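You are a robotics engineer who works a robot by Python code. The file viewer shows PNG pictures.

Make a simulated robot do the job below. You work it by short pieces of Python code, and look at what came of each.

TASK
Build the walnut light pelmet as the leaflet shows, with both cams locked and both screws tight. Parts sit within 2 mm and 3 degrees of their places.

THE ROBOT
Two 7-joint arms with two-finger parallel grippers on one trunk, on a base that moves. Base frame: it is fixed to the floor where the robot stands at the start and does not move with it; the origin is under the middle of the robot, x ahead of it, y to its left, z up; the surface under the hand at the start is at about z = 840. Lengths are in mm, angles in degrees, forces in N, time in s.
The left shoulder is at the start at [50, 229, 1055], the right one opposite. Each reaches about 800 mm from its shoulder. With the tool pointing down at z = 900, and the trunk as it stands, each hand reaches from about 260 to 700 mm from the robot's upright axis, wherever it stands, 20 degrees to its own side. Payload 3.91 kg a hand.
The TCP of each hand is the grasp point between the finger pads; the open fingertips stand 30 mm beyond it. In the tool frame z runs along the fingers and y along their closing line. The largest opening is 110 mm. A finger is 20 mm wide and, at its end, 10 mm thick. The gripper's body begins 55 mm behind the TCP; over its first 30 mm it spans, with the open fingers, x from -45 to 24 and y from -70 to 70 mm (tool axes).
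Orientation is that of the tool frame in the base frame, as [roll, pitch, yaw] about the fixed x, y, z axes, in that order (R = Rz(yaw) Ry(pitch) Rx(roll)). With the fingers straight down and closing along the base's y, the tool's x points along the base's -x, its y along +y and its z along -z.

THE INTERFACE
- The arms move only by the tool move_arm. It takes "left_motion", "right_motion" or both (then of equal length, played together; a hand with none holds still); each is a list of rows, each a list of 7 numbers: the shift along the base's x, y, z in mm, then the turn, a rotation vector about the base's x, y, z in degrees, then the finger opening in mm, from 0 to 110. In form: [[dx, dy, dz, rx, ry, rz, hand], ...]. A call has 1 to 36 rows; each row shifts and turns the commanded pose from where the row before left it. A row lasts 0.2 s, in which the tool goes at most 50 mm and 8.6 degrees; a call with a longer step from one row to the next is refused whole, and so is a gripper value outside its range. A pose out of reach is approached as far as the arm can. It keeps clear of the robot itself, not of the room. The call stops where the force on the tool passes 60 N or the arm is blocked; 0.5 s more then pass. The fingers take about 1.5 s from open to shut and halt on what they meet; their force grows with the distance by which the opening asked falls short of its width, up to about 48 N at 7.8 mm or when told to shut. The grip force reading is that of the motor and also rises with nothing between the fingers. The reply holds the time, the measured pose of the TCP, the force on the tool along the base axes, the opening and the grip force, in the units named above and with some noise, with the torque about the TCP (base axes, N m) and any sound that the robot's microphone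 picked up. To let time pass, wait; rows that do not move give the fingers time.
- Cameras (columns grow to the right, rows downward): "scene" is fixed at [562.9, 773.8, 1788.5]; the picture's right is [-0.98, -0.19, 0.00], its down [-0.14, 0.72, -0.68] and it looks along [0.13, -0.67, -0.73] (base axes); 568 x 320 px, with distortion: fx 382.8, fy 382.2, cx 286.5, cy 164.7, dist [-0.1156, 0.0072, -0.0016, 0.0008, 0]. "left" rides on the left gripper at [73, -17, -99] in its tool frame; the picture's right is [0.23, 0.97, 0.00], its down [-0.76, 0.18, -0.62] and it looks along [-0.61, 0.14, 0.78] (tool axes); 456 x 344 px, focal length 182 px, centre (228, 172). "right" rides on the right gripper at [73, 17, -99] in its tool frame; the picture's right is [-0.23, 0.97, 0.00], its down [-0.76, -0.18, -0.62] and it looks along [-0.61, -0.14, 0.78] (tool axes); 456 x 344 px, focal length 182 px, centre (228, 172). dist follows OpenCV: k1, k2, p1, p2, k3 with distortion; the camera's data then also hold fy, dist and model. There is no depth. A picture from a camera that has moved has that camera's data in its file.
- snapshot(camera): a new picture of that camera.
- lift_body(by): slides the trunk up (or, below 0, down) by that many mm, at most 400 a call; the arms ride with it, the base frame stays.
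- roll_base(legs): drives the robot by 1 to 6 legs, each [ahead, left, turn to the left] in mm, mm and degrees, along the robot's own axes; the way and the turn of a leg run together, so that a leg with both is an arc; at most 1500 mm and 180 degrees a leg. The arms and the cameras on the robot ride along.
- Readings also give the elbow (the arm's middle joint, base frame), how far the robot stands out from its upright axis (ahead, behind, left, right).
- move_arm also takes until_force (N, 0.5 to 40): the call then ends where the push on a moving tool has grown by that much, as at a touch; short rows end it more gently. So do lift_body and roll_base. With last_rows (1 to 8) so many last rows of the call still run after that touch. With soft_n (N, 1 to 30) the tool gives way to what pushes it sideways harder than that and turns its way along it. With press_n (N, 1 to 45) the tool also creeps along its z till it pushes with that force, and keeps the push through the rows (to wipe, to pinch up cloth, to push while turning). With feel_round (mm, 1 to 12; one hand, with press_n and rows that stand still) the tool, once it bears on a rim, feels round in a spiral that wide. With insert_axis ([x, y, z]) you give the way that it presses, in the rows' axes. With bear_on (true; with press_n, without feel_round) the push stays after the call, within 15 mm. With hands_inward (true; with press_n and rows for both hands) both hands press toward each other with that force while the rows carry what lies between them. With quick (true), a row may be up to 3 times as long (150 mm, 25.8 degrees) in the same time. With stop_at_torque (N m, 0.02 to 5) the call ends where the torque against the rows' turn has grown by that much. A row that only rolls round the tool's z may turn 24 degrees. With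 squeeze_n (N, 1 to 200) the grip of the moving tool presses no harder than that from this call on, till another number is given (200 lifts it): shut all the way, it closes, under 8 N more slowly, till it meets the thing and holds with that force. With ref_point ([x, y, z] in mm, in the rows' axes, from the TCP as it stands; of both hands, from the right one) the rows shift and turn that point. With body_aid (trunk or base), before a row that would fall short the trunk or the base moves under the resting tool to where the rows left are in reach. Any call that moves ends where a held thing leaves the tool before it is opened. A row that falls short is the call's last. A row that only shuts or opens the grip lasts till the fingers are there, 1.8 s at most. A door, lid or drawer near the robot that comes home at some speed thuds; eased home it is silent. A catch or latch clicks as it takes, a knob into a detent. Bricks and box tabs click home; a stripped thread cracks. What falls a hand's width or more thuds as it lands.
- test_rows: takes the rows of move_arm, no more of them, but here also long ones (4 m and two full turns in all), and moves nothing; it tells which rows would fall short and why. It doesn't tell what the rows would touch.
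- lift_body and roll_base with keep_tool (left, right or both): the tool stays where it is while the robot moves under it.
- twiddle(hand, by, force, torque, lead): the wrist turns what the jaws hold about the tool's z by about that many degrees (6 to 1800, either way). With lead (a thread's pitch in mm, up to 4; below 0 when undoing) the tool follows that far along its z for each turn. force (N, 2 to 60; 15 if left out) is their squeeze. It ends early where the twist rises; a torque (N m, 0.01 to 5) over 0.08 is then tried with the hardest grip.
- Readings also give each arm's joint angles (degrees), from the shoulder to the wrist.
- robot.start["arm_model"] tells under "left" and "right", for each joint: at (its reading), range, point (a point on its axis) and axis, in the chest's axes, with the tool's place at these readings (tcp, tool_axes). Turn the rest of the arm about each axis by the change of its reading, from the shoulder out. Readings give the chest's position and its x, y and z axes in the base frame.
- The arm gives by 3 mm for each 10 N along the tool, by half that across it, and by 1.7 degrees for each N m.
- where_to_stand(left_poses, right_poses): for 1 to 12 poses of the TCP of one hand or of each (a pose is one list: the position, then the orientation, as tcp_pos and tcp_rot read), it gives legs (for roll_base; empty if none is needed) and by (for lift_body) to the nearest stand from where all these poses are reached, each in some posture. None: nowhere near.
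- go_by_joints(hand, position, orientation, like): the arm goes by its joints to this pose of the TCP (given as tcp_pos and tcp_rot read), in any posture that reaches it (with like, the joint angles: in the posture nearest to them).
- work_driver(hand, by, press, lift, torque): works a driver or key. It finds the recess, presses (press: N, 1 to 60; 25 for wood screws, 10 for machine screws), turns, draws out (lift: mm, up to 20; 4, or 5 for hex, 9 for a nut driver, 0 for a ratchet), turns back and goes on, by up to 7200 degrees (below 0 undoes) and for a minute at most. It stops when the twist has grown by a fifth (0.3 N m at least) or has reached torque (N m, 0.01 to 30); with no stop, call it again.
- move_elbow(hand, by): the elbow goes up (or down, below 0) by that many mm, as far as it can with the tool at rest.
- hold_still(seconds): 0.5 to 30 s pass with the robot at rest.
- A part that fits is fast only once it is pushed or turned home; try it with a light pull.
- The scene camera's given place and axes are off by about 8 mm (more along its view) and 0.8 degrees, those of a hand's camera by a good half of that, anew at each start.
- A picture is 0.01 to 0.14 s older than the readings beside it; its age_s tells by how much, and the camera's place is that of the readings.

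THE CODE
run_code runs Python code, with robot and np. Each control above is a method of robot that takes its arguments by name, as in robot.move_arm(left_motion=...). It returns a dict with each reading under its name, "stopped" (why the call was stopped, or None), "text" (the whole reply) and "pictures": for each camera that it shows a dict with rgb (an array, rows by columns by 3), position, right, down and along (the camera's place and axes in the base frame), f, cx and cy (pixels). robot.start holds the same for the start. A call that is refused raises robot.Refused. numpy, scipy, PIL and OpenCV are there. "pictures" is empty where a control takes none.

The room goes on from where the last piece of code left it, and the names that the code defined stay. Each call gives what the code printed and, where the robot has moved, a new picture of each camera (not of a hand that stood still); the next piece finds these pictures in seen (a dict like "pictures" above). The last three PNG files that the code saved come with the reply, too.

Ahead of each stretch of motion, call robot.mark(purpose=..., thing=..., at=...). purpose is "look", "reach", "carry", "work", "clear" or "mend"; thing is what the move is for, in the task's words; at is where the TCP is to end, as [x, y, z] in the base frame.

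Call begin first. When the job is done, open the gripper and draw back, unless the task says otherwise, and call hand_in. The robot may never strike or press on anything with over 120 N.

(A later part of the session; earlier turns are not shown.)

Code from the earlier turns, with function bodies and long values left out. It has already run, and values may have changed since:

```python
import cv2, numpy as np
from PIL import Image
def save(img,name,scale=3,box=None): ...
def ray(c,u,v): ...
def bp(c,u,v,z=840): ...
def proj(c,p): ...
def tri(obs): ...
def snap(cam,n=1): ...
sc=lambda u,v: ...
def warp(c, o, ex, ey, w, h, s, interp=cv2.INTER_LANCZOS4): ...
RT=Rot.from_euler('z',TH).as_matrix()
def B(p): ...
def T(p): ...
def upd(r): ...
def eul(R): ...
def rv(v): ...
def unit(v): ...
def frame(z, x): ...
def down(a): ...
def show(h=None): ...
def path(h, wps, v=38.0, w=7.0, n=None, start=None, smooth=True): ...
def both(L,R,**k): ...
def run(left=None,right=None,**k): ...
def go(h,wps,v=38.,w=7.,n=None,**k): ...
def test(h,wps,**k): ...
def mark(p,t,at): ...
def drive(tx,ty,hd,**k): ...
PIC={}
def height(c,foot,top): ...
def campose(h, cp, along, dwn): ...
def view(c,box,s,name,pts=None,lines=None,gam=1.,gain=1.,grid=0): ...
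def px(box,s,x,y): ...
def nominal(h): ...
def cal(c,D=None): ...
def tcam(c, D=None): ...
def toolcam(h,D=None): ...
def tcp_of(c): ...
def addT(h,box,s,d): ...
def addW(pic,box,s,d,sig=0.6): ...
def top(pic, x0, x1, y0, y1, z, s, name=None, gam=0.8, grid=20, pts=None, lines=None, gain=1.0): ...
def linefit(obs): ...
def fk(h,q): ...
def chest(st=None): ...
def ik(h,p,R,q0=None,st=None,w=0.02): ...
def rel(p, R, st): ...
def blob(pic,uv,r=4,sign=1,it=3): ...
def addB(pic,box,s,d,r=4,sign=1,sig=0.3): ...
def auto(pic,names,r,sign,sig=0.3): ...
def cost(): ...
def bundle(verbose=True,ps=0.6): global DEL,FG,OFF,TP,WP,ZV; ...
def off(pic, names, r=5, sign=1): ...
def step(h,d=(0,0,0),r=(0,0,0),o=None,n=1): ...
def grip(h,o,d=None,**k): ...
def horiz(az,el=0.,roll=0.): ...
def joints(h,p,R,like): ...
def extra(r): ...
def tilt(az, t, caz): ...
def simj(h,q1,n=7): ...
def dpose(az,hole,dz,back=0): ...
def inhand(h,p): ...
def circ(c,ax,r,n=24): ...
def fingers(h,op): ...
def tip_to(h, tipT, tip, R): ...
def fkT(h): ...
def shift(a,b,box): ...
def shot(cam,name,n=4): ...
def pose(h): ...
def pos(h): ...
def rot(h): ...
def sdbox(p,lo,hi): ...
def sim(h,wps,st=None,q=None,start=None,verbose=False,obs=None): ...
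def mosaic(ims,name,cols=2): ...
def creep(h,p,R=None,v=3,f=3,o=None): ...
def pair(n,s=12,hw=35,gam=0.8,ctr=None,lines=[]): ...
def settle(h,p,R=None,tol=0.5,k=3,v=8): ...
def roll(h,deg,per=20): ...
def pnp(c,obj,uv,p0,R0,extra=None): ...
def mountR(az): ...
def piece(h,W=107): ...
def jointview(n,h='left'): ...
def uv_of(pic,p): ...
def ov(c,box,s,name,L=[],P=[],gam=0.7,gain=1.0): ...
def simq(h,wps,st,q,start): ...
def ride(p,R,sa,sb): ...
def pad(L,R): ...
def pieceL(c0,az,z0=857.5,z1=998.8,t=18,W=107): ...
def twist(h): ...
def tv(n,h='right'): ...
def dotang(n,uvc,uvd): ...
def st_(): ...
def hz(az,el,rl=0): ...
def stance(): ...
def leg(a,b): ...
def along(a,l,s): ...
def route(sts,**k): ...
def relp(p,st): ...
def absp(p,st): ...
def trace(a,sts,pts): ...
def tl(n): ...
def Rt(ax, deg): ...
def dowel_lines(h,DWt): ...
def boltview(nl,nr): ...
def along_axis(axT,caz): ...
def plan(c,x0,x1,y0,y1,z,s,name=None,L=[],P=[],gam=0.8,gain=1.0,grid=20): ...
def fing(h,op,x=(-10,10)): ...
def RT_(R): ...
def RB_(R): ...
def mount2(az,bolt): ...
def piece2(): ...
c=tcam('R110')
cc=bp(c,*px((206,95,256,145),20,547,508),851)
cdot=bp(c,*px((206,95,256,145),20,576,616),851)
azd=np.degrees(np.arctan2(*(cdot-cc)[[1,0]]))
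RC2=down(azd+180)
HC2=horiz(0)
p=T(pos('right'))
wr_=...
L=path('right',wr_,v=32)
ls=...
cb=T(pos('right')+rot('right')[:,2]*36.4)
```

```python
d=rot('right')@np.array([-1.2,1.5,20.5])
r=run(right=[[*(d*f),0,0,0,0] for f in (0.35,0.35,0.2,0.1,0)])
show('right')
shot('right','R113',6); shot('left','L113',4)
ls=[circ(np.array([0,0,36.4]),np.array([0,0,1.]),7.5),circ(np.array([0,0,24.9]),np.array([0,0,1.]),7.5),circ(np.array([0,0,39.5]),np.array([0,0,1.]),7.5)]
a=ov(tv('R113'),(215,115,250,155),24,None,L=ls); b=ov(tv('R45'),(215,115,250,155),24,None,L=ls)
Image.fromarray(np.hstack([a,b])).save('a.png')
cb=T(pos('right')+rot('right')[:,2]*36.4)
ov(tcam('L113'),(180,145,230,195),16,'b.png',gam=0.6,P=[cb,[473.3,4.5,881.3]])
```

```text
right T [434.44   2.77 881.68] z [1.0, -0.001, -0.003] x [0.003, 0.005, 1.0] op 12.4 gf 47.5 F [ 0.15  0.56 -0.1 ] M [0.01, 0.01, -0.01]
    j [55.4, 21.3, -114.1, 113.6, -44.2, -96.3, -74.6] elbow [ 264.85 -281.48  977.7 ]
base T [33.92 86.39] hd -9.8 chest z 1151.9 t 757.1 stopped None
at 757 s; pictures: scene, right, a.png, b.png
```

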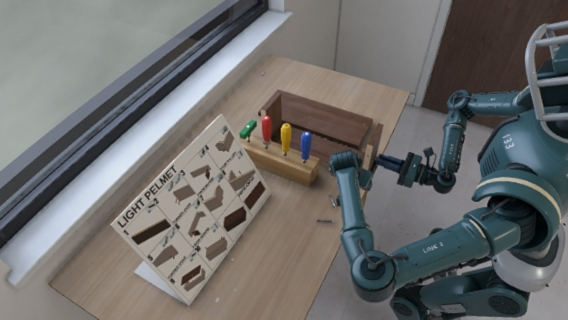

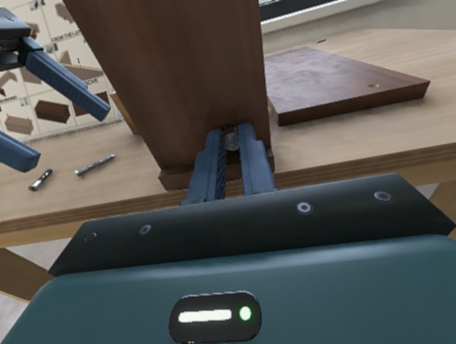

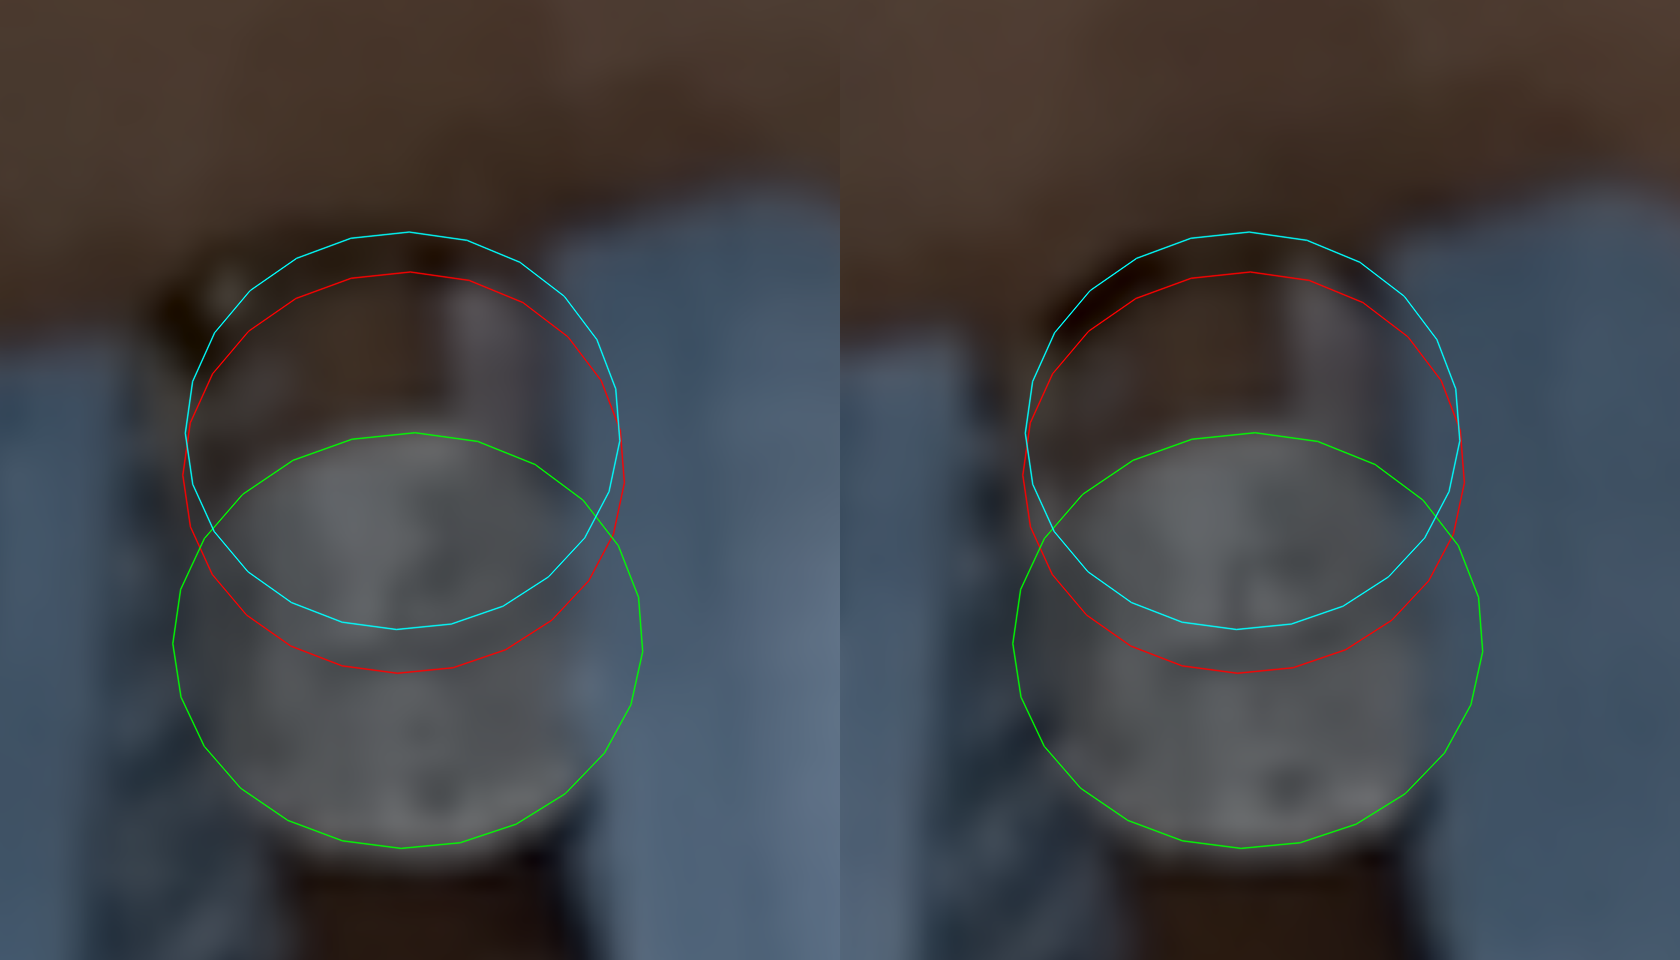

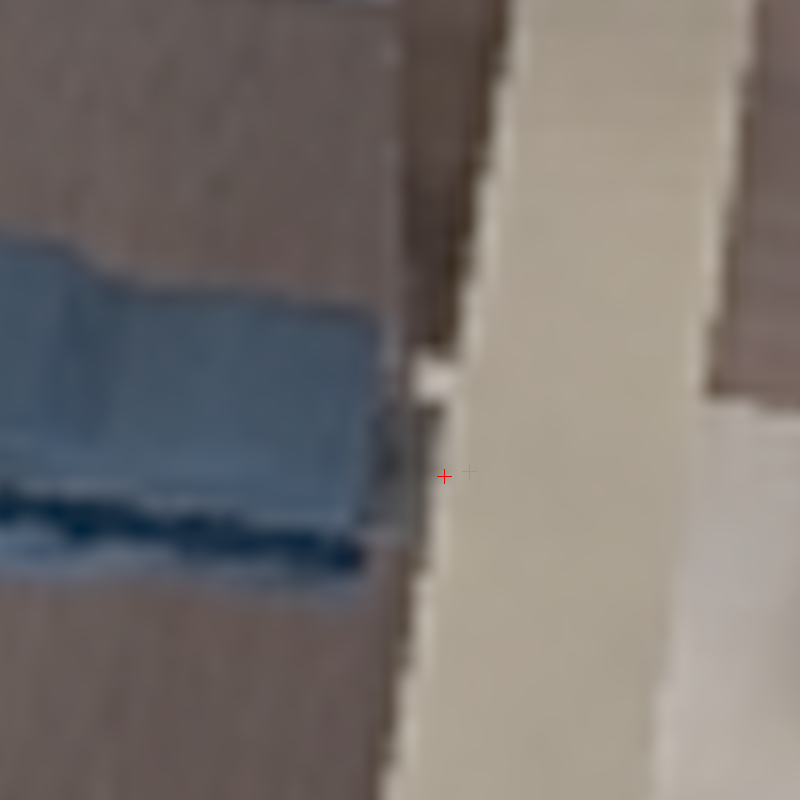

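```python
Rr=rot('right'); p0=pos('right').copy(); zt=Rr[:,2].copy()
r=run(right=[[*(Rr@np.array([0.7,-1.6,0.3])),0,0,0,0],[0,0,0,0,0,0,0]])
shot('right','R114',4)
a=ov(tv('R114'),(215,115,250,155),24,None,L=ls)
mark('work','cam',T(p0+zt*9))
r=run(right=[[*(zt*1.2),0,0,0,0]]*8,until_force=3.5)
show('right'); print('went',(pos('right')-p0)@zt)
shot('right','R115',6); shot('left','L115',4)
b=ov(tv('R115'),(215,115,250,155),24,None,L=ls[:2])
Image.fromarray(np.hstack([a,b])).save('a.png')
ov(tcam('L115'),(180,145,230,195),16,'b.png',gam=0.6,P=[[473.3,4.5,881.3]])
```

```text
right T [444.43   4.1  882.46] z [1.0, 0.005, -0.002] x [0.002, 0.004, 1.0] op 12.4 gf 48.1 F [-1.62  1.61 -0.3 ] M [0.01, -0.05, 0.12]
    j [55.8, 20.9, -113.2, 112.2, -43.3, -94.7, -74.3] elbow [ 266.49 -279.96  977.7 ]
base T [33.92 86.39] hd -9.8 chest z 1151.9 t 759.5 stopped None
went 9.994045254796616
at 760 s; pictures: scene, right, a.png, b.png
```

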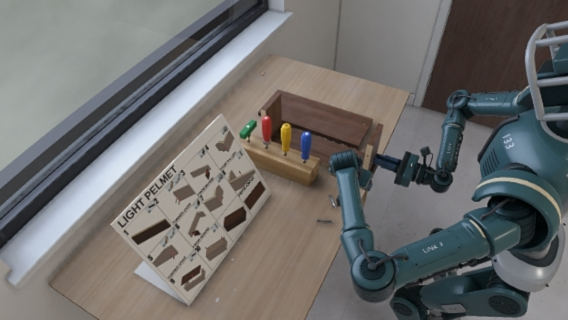

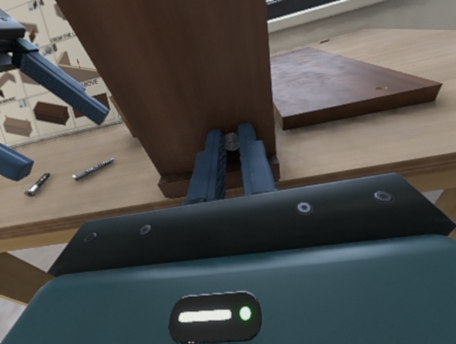

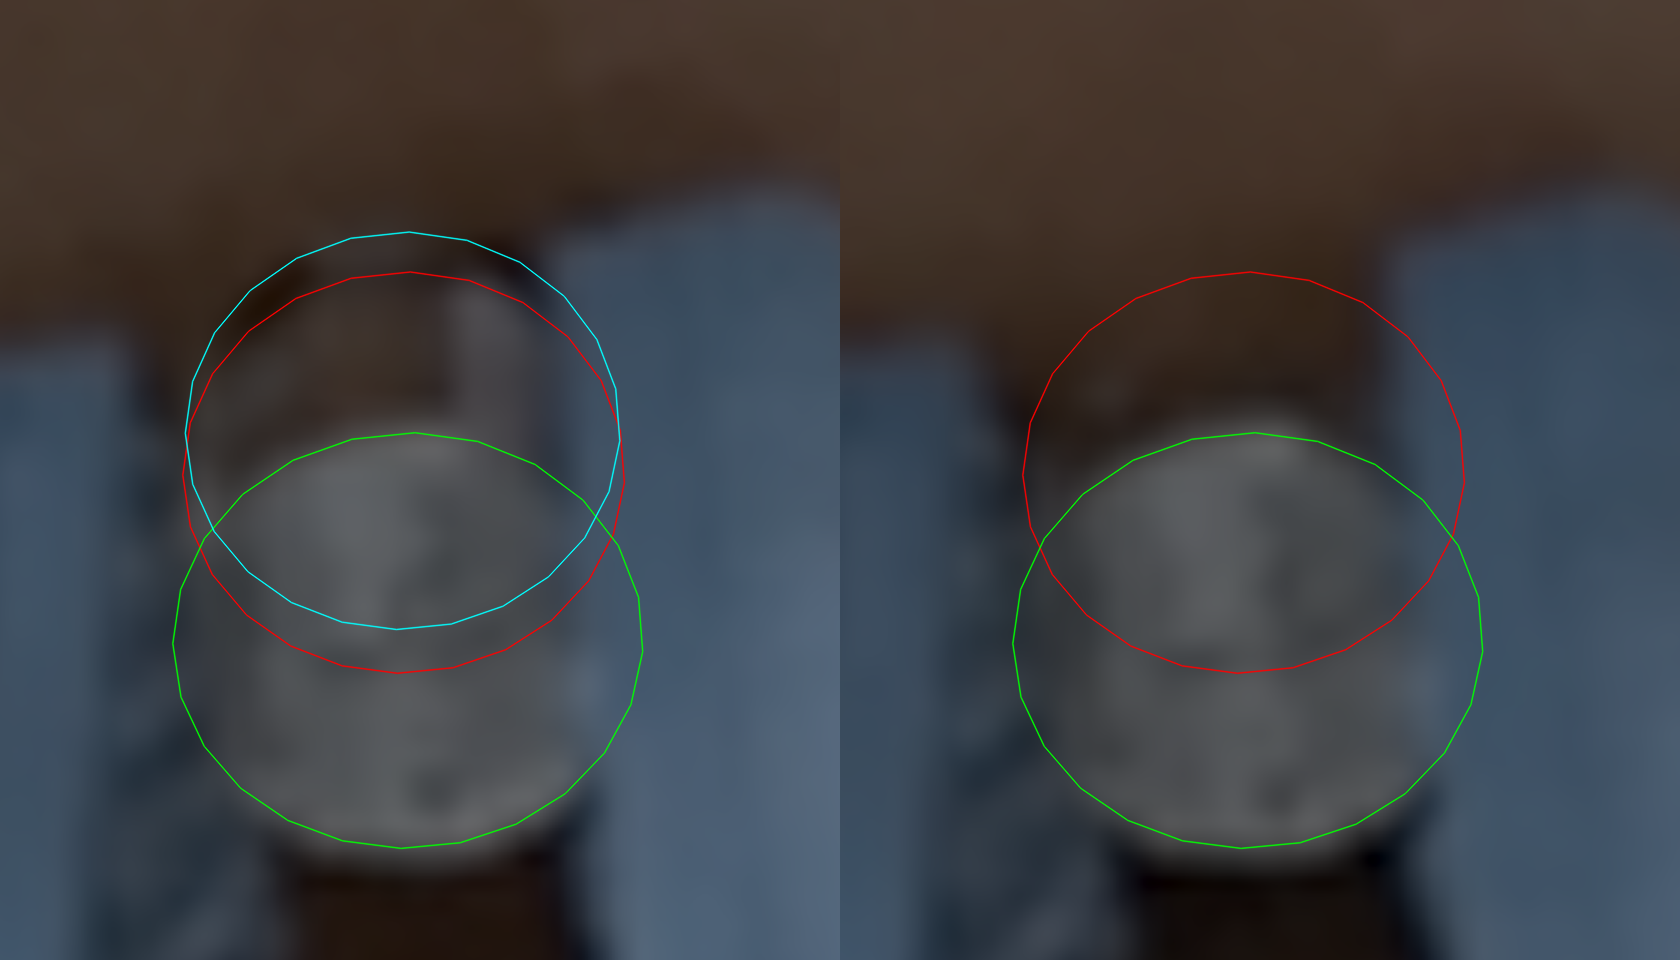

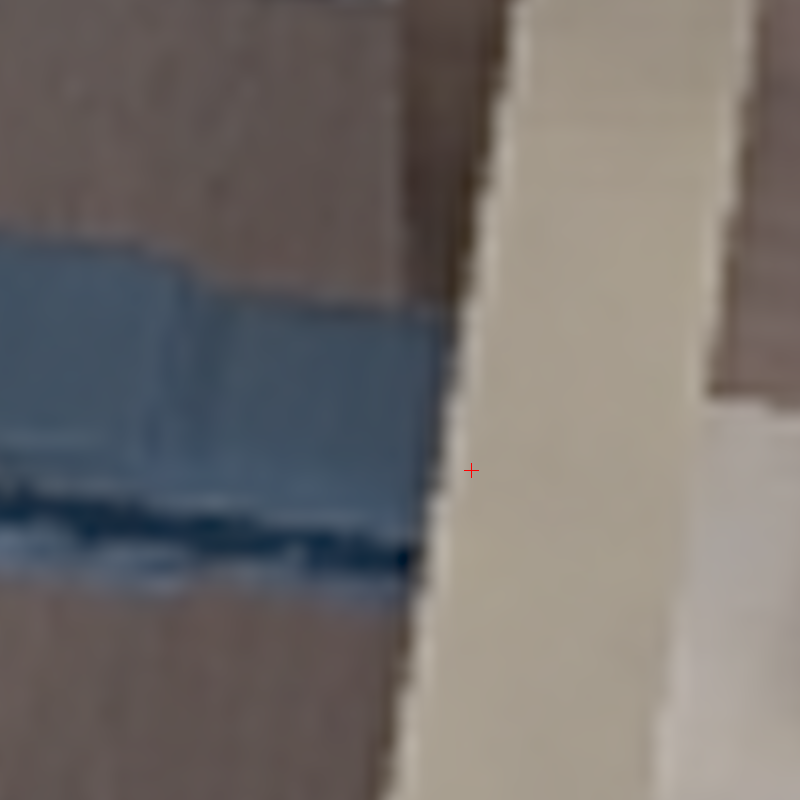

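```python
show('right'); show('left')
print(stance())
```

```text
right T [444.43   4.1  882.46] z [1.0, 0.005, -0.002] x [0.002, 0.004, 1.0] op 12.4 gf 48.1 F [-1.62  1.61 -0.3 ] M [0.01, -0.05, 0.12]
    j [55.8, 20.9, -113.2, 112.2, -43.3, -94.7, -74.3] elbow [ 266.49 -279.96  977.7 ]
base T [33.92 86.39] hd -9.8 chest z 1151.9 t 759.5 stopped None
left T [492.08 161.07 928.73] z [-0.048, -0.524, -0.85] x [0.079, 0.847, -0.526] op 80.1 gf 0.1 F [-0.16 -0.15  0.1 ] M [0.0, 0.0, 0.01]
    j [67.1, 55.4, -72.7, 108.9, -83.8, 66.4, 142.1] elbow [ 337.3   513.61 1081.8 ]
base T [33.92 86.39] hd -9.8 chest z 1151.9 t 759.5 stopped None
[33.92 86.39 -9.8 ]
at 760 s; pictures: none, as the robot has not moved
```

```python
shot('left','l116');shot('right','r116');shot('scene','s116')
c=tcam('l116'); 
ov(c,(120,60,360,240),4,'a.png',L=[circ([473.3,4.5,881.3],[1,0,0],7.5)])
ov(tcam('r116'),(100,60,380,300),3,'b.png')
Image.fromarray(PIC['s116']['rgb'].astype(np.uint8)).resize((1136,640),Image.BICUBIC).save('c.png')
```

```text
at 760 s; pictures: a.png, b.png, c.png
```

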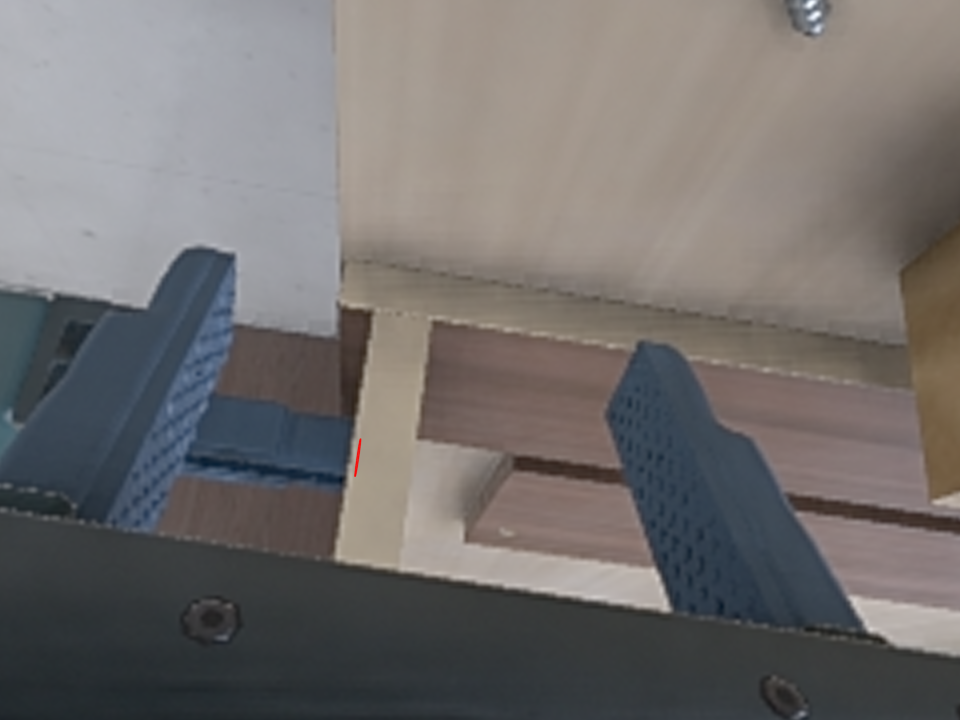

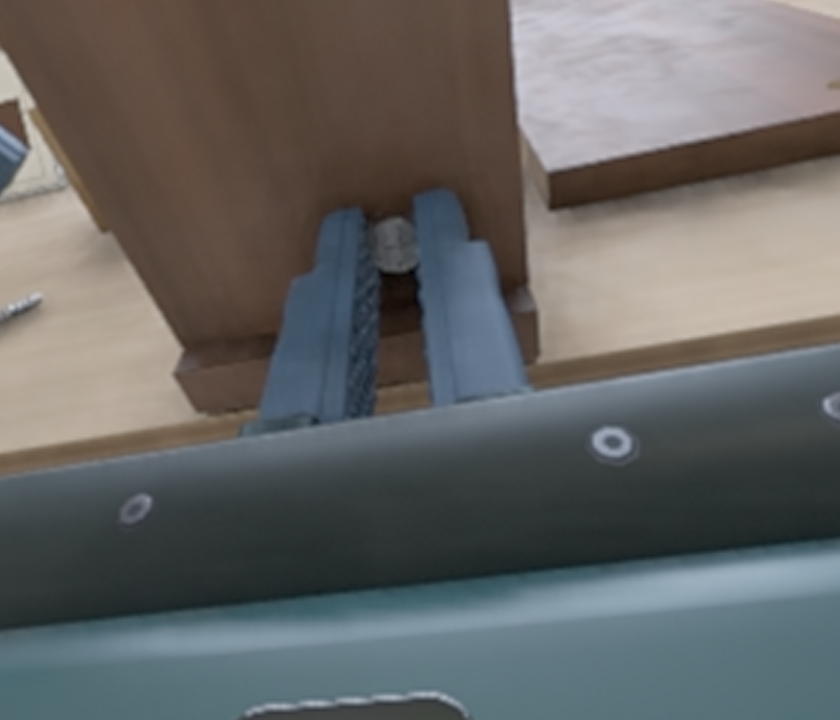

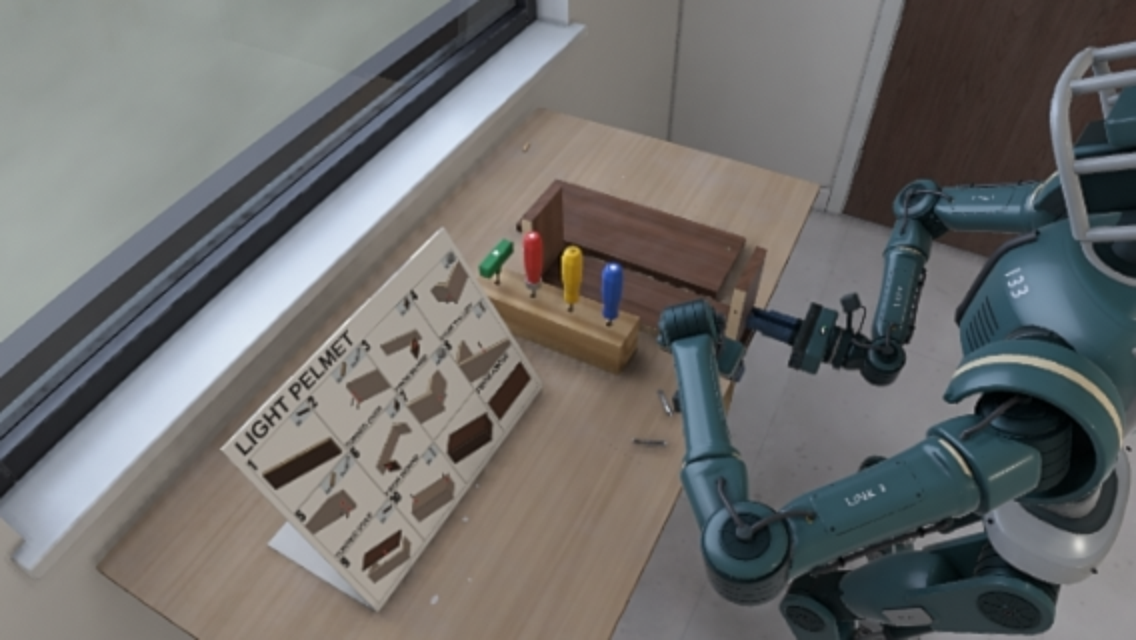

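```python
mark('work','cam 2',(443.5,4.5,881.5))
grip('right',20)
p=T(pos('right'))
go('right',[(p+np.array([-12,0.3,-0.8]),None,20)],v=8)
show('right')
shot('right','r117'); shot('left','l117')
ov(tv('r117'),(220,90,290,160),10,'a.png')
ov(tcam('l117'),(140,130,260,210),8,'b.png')
```

```text
right T [432.24   4.3  881.63] z [1.0, -0.005, -0.003] x [0.003, 0.003, 1.0] op 20.6 gf 0.1 F [-0.16 -0.15  0.4 ] M [0.02, -0.01, 0.01]
    j [54.8, 20.9, -113.7, 113.6, -44.5, -96.7, -75.2] elbow [ 261.67 -280.22  975.3 ]
base T [33.92 86.39] hd -9.8 chest z 1151.9 t 761.4 stopped None
at 761 s; pictures: scene, right, a.png, b.png
```

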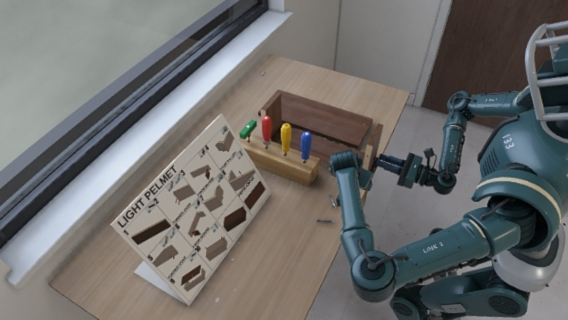

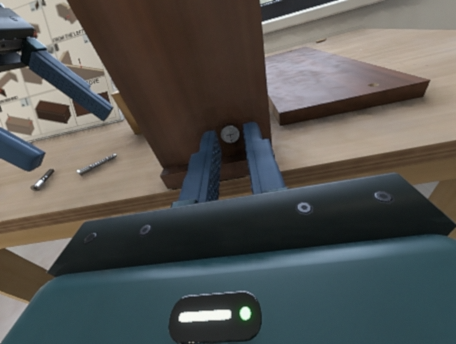

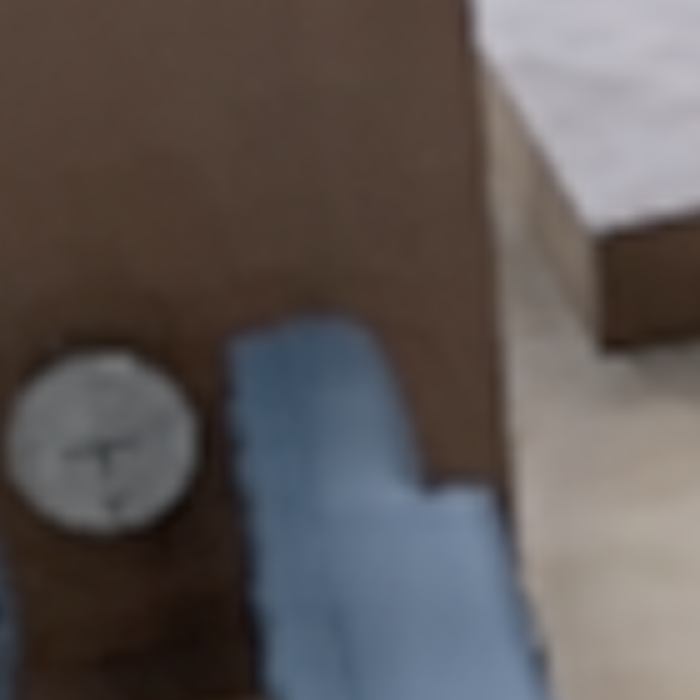

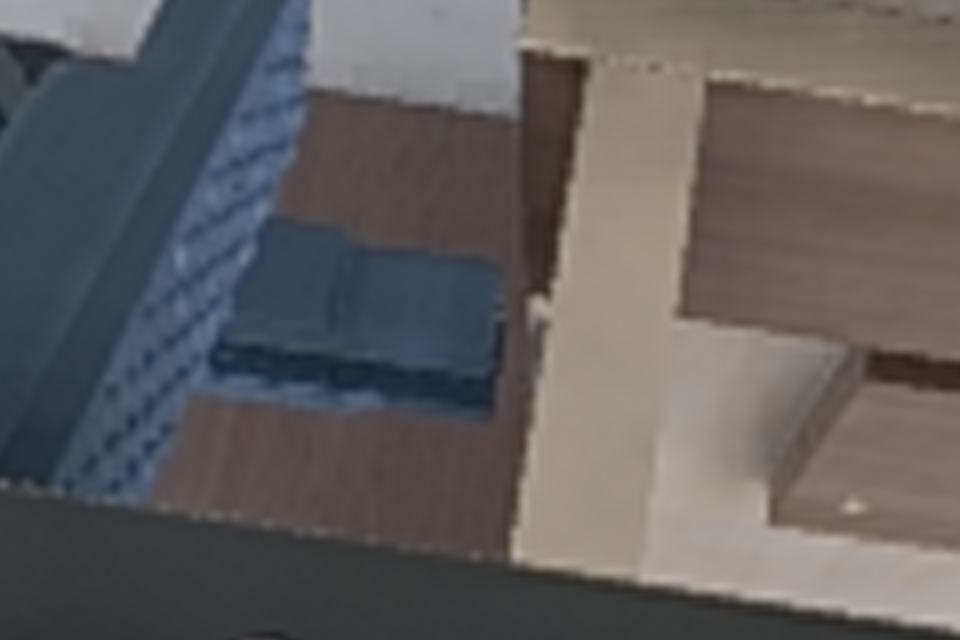

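```python
grip('right',0,squeeze_n=10)
p=T(pos('right'))
go('right',[(np.array([444.2,4.5,881.5]),None,0)],v=1.6,until_force=3.2)
show('right')
shot('right','r118'); shot('left','l118')
ov(tcam('l118'),(140,130,260,210),8,'b.png')
```

```text
right T [442.9    5.25 882.03] z [1.0, -0.004, -0.003] x [0.003, 0.005, 1.0] op 0.1 gf 3.2 F [-1.84 -0.12 -1.1 ] M [0.03, -0.01, 0.0]
    j [55.3, 20.6, -112.7, 112.0, -43.5, -95.0, -74.8] elbow [ 264.54 -277.92  976.3 ]
base T [33.92 86.39] hd -9.8 chest z 1151.9 t 765.0 stopped None
at 765 s; pictures: scene, right, b.png
```

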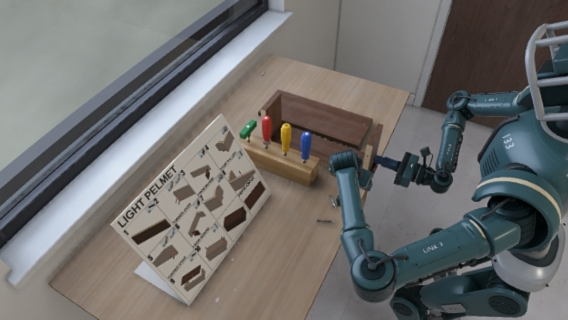

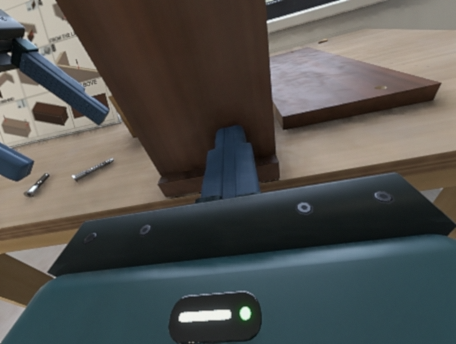

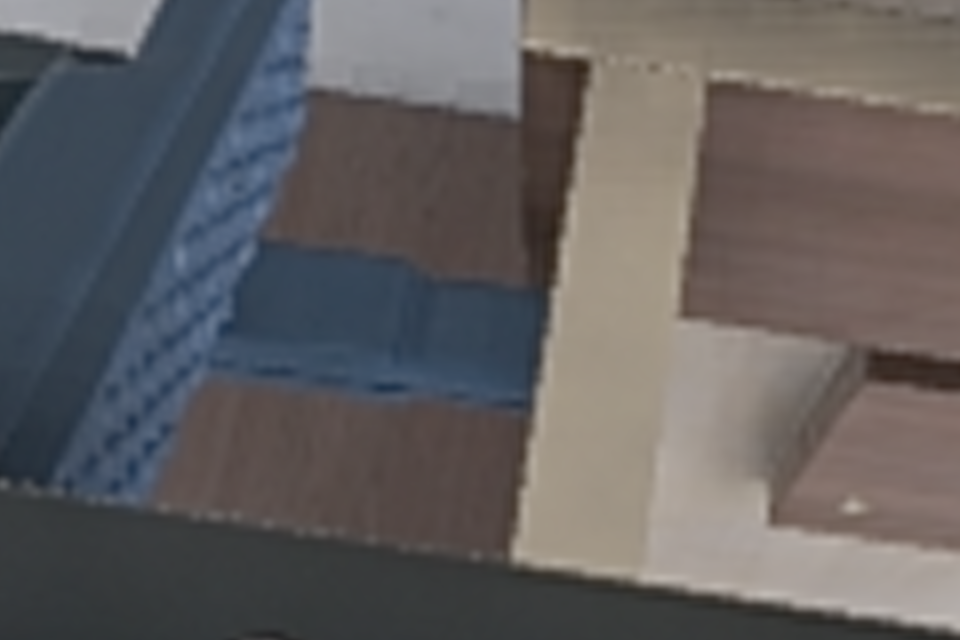

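```python
S1=(130,115,10)
sa=list(stance())+[1152]; sb=list(S1)+[1152]
ph,Rh=ride([722,147,1090],RT.T@down(0),sb,sa)
print(ph, np.degrees(np.arctan2(Rh[1,0],Rh[0,0])))
wps=[((415,3,884),None,10),((385,-25,950),horiz(-5,25),30),((420,-60,1060),horiz(-15,65),46),(ph,RT@Rh,46)]
q=sim('right',wps,verbose=True)
pl=T(pos('left')); print(ride(pl,RT.T@rot('left'),sa,sb)[0])
```

```text
[ 601.76  -84.03 1090.  ] -19.8
0 [411.7   -0.08 891.25] [  54.29   22.38 -113.58  119.43  -43.16  -99.56  -78.24] 0.0 [ 257.36 -287.15  974.  ]
1 [401.73  -9.38 913.18] [  55.82   24.5  -108.76  128.26  -32.5  -102.2   -83.53] 0.0 [ 258.08 -297.68  983.7 ]
2 [391.77 -18.69 935.12] [  57.07   25.68 -102.17  135.46  -20.27 -106.16  -88.05] 0.0 [ 260.19 -303.52  991.89]
3 [387.3  -27.3  957.21] [  58.25   25.88  -92.96  139.95   -5.89 -110.39  -91.49] 0.0 [ 264.72 -304.95  999.65]
4 [394.44 -34.44 979.66] [  59.58   25.19  -81.31  140.21   10.17 -113.54  -94.2 ] 0.0 [ 271.84 -302.85 1008.21]
5 [ 401.58  -41.58 1002.11] [  66.54   25.17  -74.72  137.88   29.43 -115.    -91.11] 0.0 [ 287.85 -305.93 1041.75]
6 [ 408.72  -48.72 1024.56] [  72.8    25.56  -69.45  133.31   46.43 -115.    -89.42] 0.0 [ 297.22 -310.09 1073.51]
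7 [ 415.87  -55.87 1047.01] [  78.05   25.84  -65.64  127.02   60.54 -115.    -89.49] 0.0 [ 302.33 -312.83 1100.57]
8 [ 437.31  -62.29 1062.86] [  80.48   25.04  -62.79  117.67   68.09 -115.    -93.67] 0.0 [ 306.38 -309.87 1113.23]
9 [ 478.42  -67.73 1069.64] [  82.03   22.75  -61.93  104.54   70.32 -113.49 -101.32] 0.0 [ 313.51 -299.45 1120.61]
10 [ 519.54  -73.16 1076.43] [  84.35   18.95  -61.71   89.56   72.01 -112.76 -109.23] 0.0 [ 323.97 -281.34 1131.92]
11 [ 560.65  -78.6  1083.21] [  87.68   13.41  -62.07   71.59   72.98 -112.33 -118.2 ] 0.0 [ 336.23 -253.71 1148.9 ]
12 [ 601.76  -84.03 1090.  ] [  92.8     4.66  -63.19   46.91   72.86 -111.4  -130.34] 0.0 [ 348.05 -207.77 1176.09]
right end q [  92.8     4.66  -63.19   46.91   72.86 -111.4  -130.34] el [ 348.05 -207.77 1176.09] err 0 near: {}
[535.74 340.52 928.63]
at 765 s; pictures: none, as the robot has not moved
```

```python
def boxd(lo,hi):
    lo=np.array(lo,float);hi=np.array(hi,float)
    def f(P):
        d=np.maximum(lo-P,P-hi); out=np.linalg.norm(np.maximum(d,0),axis=1); ins=np.minimum(d.max(1),0); return out+ins
    return f
ASM={'pieceR':boxd([473,-29,857],[492,78,999]),'pieceL':boxd([833,-29,857],[851,78,999]),'fascia':boxd([461,-29,839],[862,78,858]),'board':boxd([545,-210,839],[946,-50,858])}
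wps=[((420,2,884),None,6),((412,-50,935),horiz(-8,22),20),((450,-95,1020),horiz(-15,58),40),((530,-98,1075),horiz(-19,82),46),(ph,RT@Rh,46)]
q=sim('right',wps,verbose=True,obs=ASM)
print(robot.test_rows(right_motion=path('right',wps))['text'][:600])
```

```text
0 [418.62  -6.98 892.8 ] [  54.99   23.41 -112.52  119.81  -41.18  -98.8   -78.11] 0.0 [ 257.34 -292.37  978.19]
1 [415.64 -26.37 911.82] [  56.87   26.88 -107.26  127.62  -29.89 -100.65  -82.3 ] 0.0 [ 255.38 -309.19  991.09]
2 [412.65 -45.76 930.84] [  58.75   29.82 -100.54  133.77  -16.91 -103.24  -85.89] 0.0 [ 253.83 -323.11 1004.17]
3 [419.   -58.29 950.67] [  61.18   31.58  -91.46  136.37   -0.99 -104.19  -88.97] 0.0 [ 256.29 -331.85 1019.08]
4 [427.97 -68.91 970.71] [  63.73   32.45  -81.77  135.89   15.66 -105.11  -92.05] 0.0 [ 260.54 -337.   1033.98]
5 [436.93 -79.52 990.76] [  66.28   32.57  -72.92  132.82   31.22 -106.77  -95.25] 0.0 [ 265.85 -339.07 1048.02]
6 [ 445.89  -90.13 1010.8 ] [  68.85   31.95  -65.69  127.5    44.7  -109.28  -98.53] 0.0 [ 272.47 -337.97 1061.2 ]
7 [ 465.38  -95.58 1030.58] [  71.85   29.39  -60.58  118.     55.11 -111.59 -102.59] 0.0 [ 284.85 -328.32 1074.44]
8 [ 493.81  -96.64 1050.12] [  75.5    25.02  -57.56  104.71   62.41 -113.76 -107.5 ] 0.0 [ 301.94 -309.85 1090.16]
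9 [ 522.23  -97.71 1069.66] [  81.     20.67  -57.77   89.4    69.23 -115.   -112.3 ] 0.0 [ 318.04 -290.06 1116.14]
10 [ 560.2   -92.12 1081.31] [  85.51   13.78  -58.33   71.35   70.23 -114.92 -119.81] 0.0 [ 335.02 -256.18 1138.47]
11 [ 601.76  -84.03 1090.  ] [  91.59    4.01  -59.87   46.91   69.47 -112.74 -130.83] 0.0 [ 349.   -204.89 1170.56]
right end q [  91.59    4.01  -59.87   46.91   69.47 -112.74 -130.83] el [ 349.   -204.89 1170.56] err 0 near: {}
every row is in reach
at 765 s; pictures: scene
```

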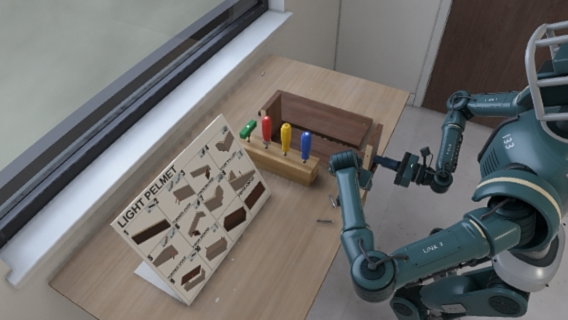

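```python
mark('reach','cross driver',(724,147,1078))
go('right',wps[:1],v=15,squeeze_n=200)
shot('right','r119')
ov(tv('r119'),(190,85,270,165),10,'a.png')
go('right',wps[1:])
route([S1])
show()
shot('right','r120')
ov(tcam('r120'),(130,40,330,240),5,'b.png',P=[[724,147,1035]])
```

```text
left T [532.1  339.88 929.  ] z [0.131, -0.511, -0.85] x [-0.211, 0.823, -0.527] op 80.1 gf 0.0 F [-1.14  0.71 -0.2 ] M [0.01, -0.01, -0.04]
    j [66.9, 55.4, -72.8, 108.8, -83.9, 66.2, 142.0] elbow [ 266.93  618.17 1083.  ]
right T [ 719.12  147.31 1090.2 ] z [0.003, 0.002, -1.0] x [1.0, -0.006, 0.003] op 45.5 gf 0.0 F [ 0.18 -0.26  0.2 ] M [-0.0, 0.01, 0.01]
    j [97.4, 6.3, -75.3, 46.7, 84.6, -106.1, -129.0] elbow [ 520.56  -65.32 1196.2 ]
base T [123.99 112.94] hd 10.2 chest z 1152.8 t 771.9 stopped None
at 772 s; pictures: scene, right, left, a.png, b.png
```

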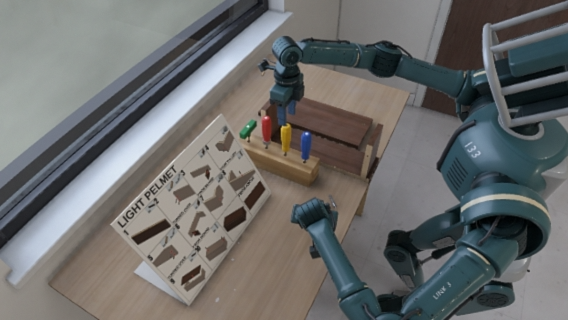

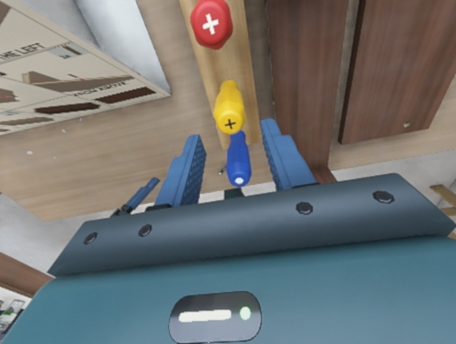

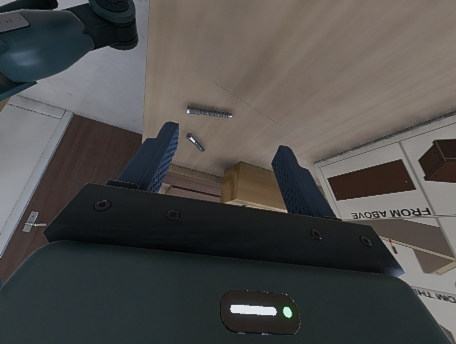

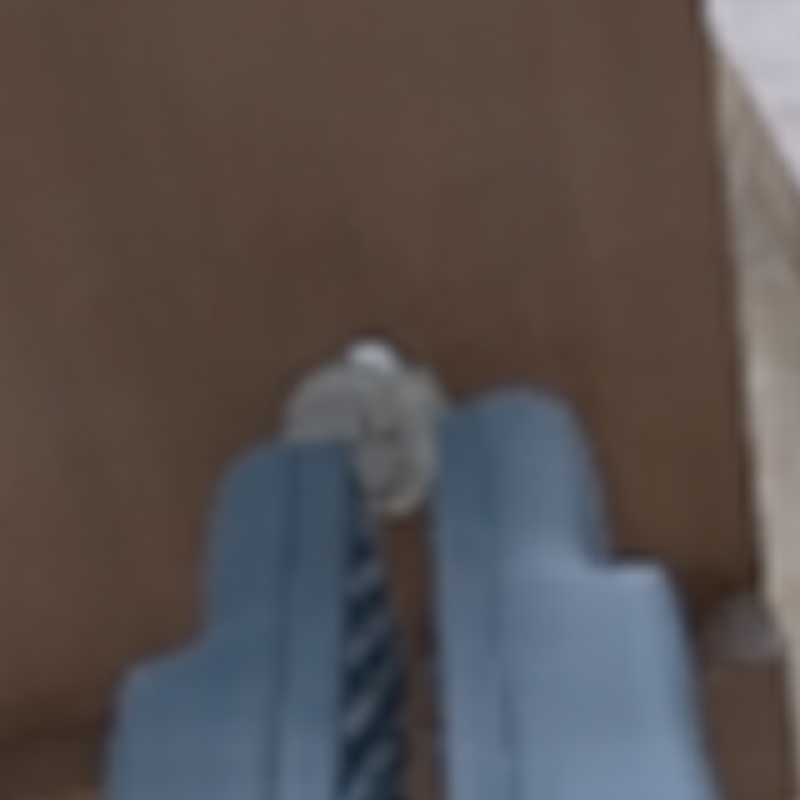

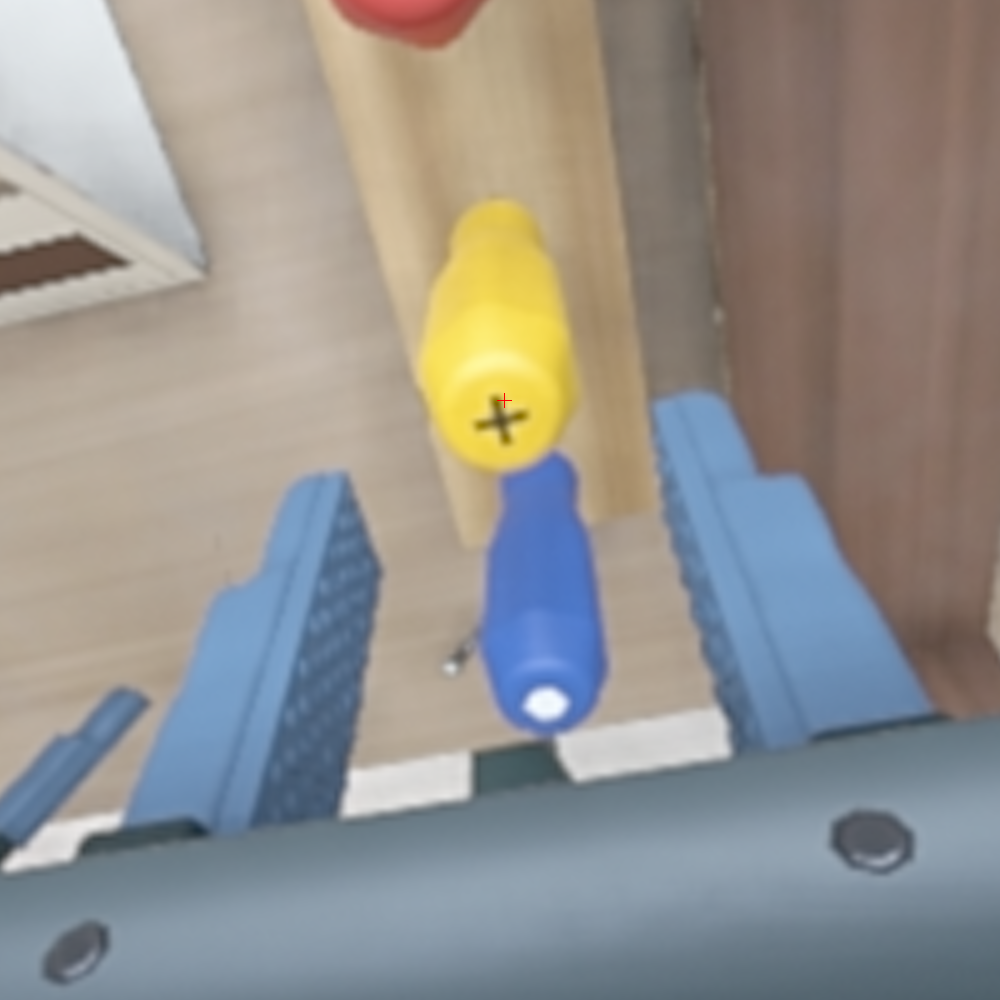

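```python
c=tcam('r120'); box=(130,40,330,240)
top=bp(c,*px(box,5,501,419),1035); print('top',top)
for a,b in [((475,426),(527,414)),((496,397),(506,442))]:
    pa=bp(c,*px(box,5,*a),1035); pb=bp(c,*px(box,5,*b),1035); d=pb-pa; print(np.degrees(np.arctan2(d[1],d[0])),np.linalg.norm(d))
print('blue',bp(c,*px(box,5,546,703),1035))
hole=np.array([725.8,148.2,907.5]); ax=unit(hole-top); print(ax)
L=[circ(top+ax*s,ax,r) for s,r in [(0,9),(12,14.5),(70,14),(100,10)]]
ov(c,(200,65,260,145),12,'a.png',L=L,P=[hole])
cs=tcam(shot('scene','s120'))
u,v=proj(cs,top); 
ov(cs,(int(u)-30,int(v)-15,int(u)+30,int(v)+45),14,'b.png',P=[top,hole])
```

```text
top [ 720.7   148.27 1035.  ]
-89.50947544380308 9.54159092628073
178.86337766880018 8.673743655069838
blue [ 652.74  153.59 1035.  ]
[ 0.04 -0.   -1.  ]
at 772 s; pictures: a.png, b.png
```

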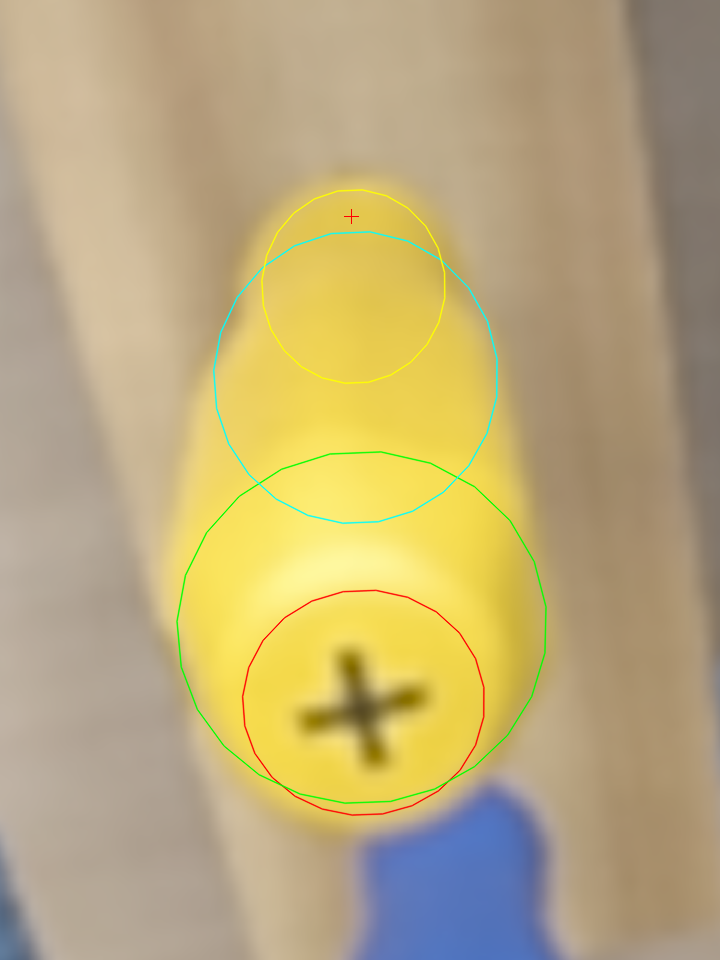

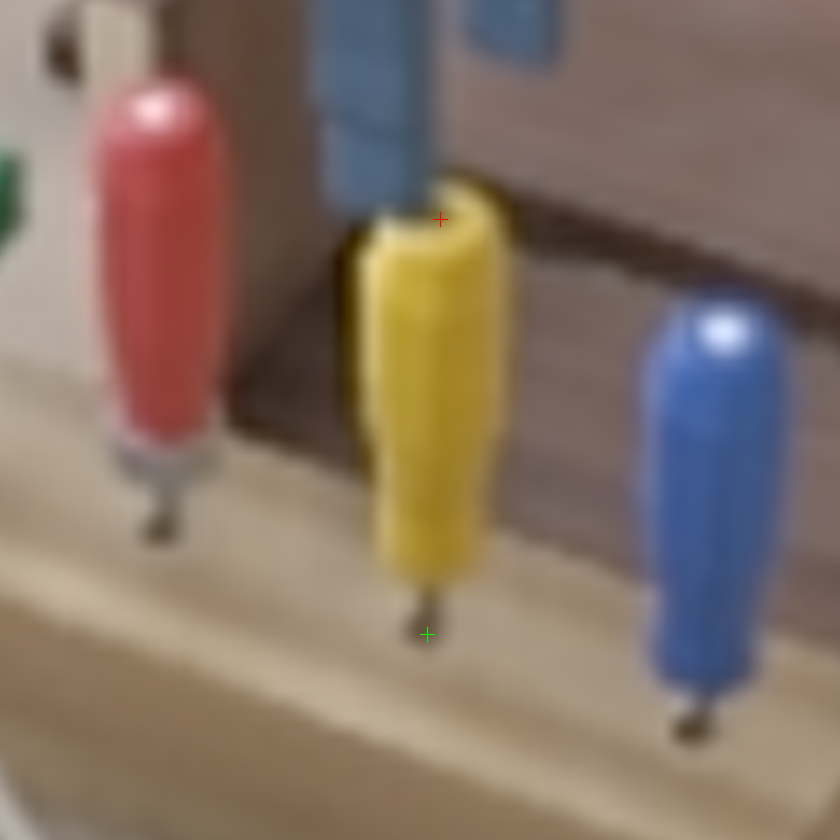

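```python
RD=along_axis(ax,0)
pg=top+ax*(1035-983)/(-ax[2])
mark('reach','cross driver',pg)
go('right',[(top-ax*38,RD,46),(top+ax*25,RD,46)],v=22)
go('right',[(pg,RD,46)],v=6,until_force=6)
show('right')
shot('right','r121')
ov(tcam('r121'),(130,60,330,230),5,'a.png',P=[top,hole])
```

```text
right T [723.53 147.93 982.73] z [0.036, -0.0, -0.999] x [0.999, 0.0, 0.036] op 45.5 gf 0.0 F [ 0.48  0.87 -0.2 ] M [0.01, -0.01, 0.0]
    j [86.3, 10.1, -77.6, 55.2, 78.5, -96.2, -126.0] elbow [ 523.45  -81.98 1136.1 ]
base T [124.25 113.12] hd 10.2 chest z 1152.8 t 775.8 stopped None
at 776 s; pictures: scene, right, a.png
```

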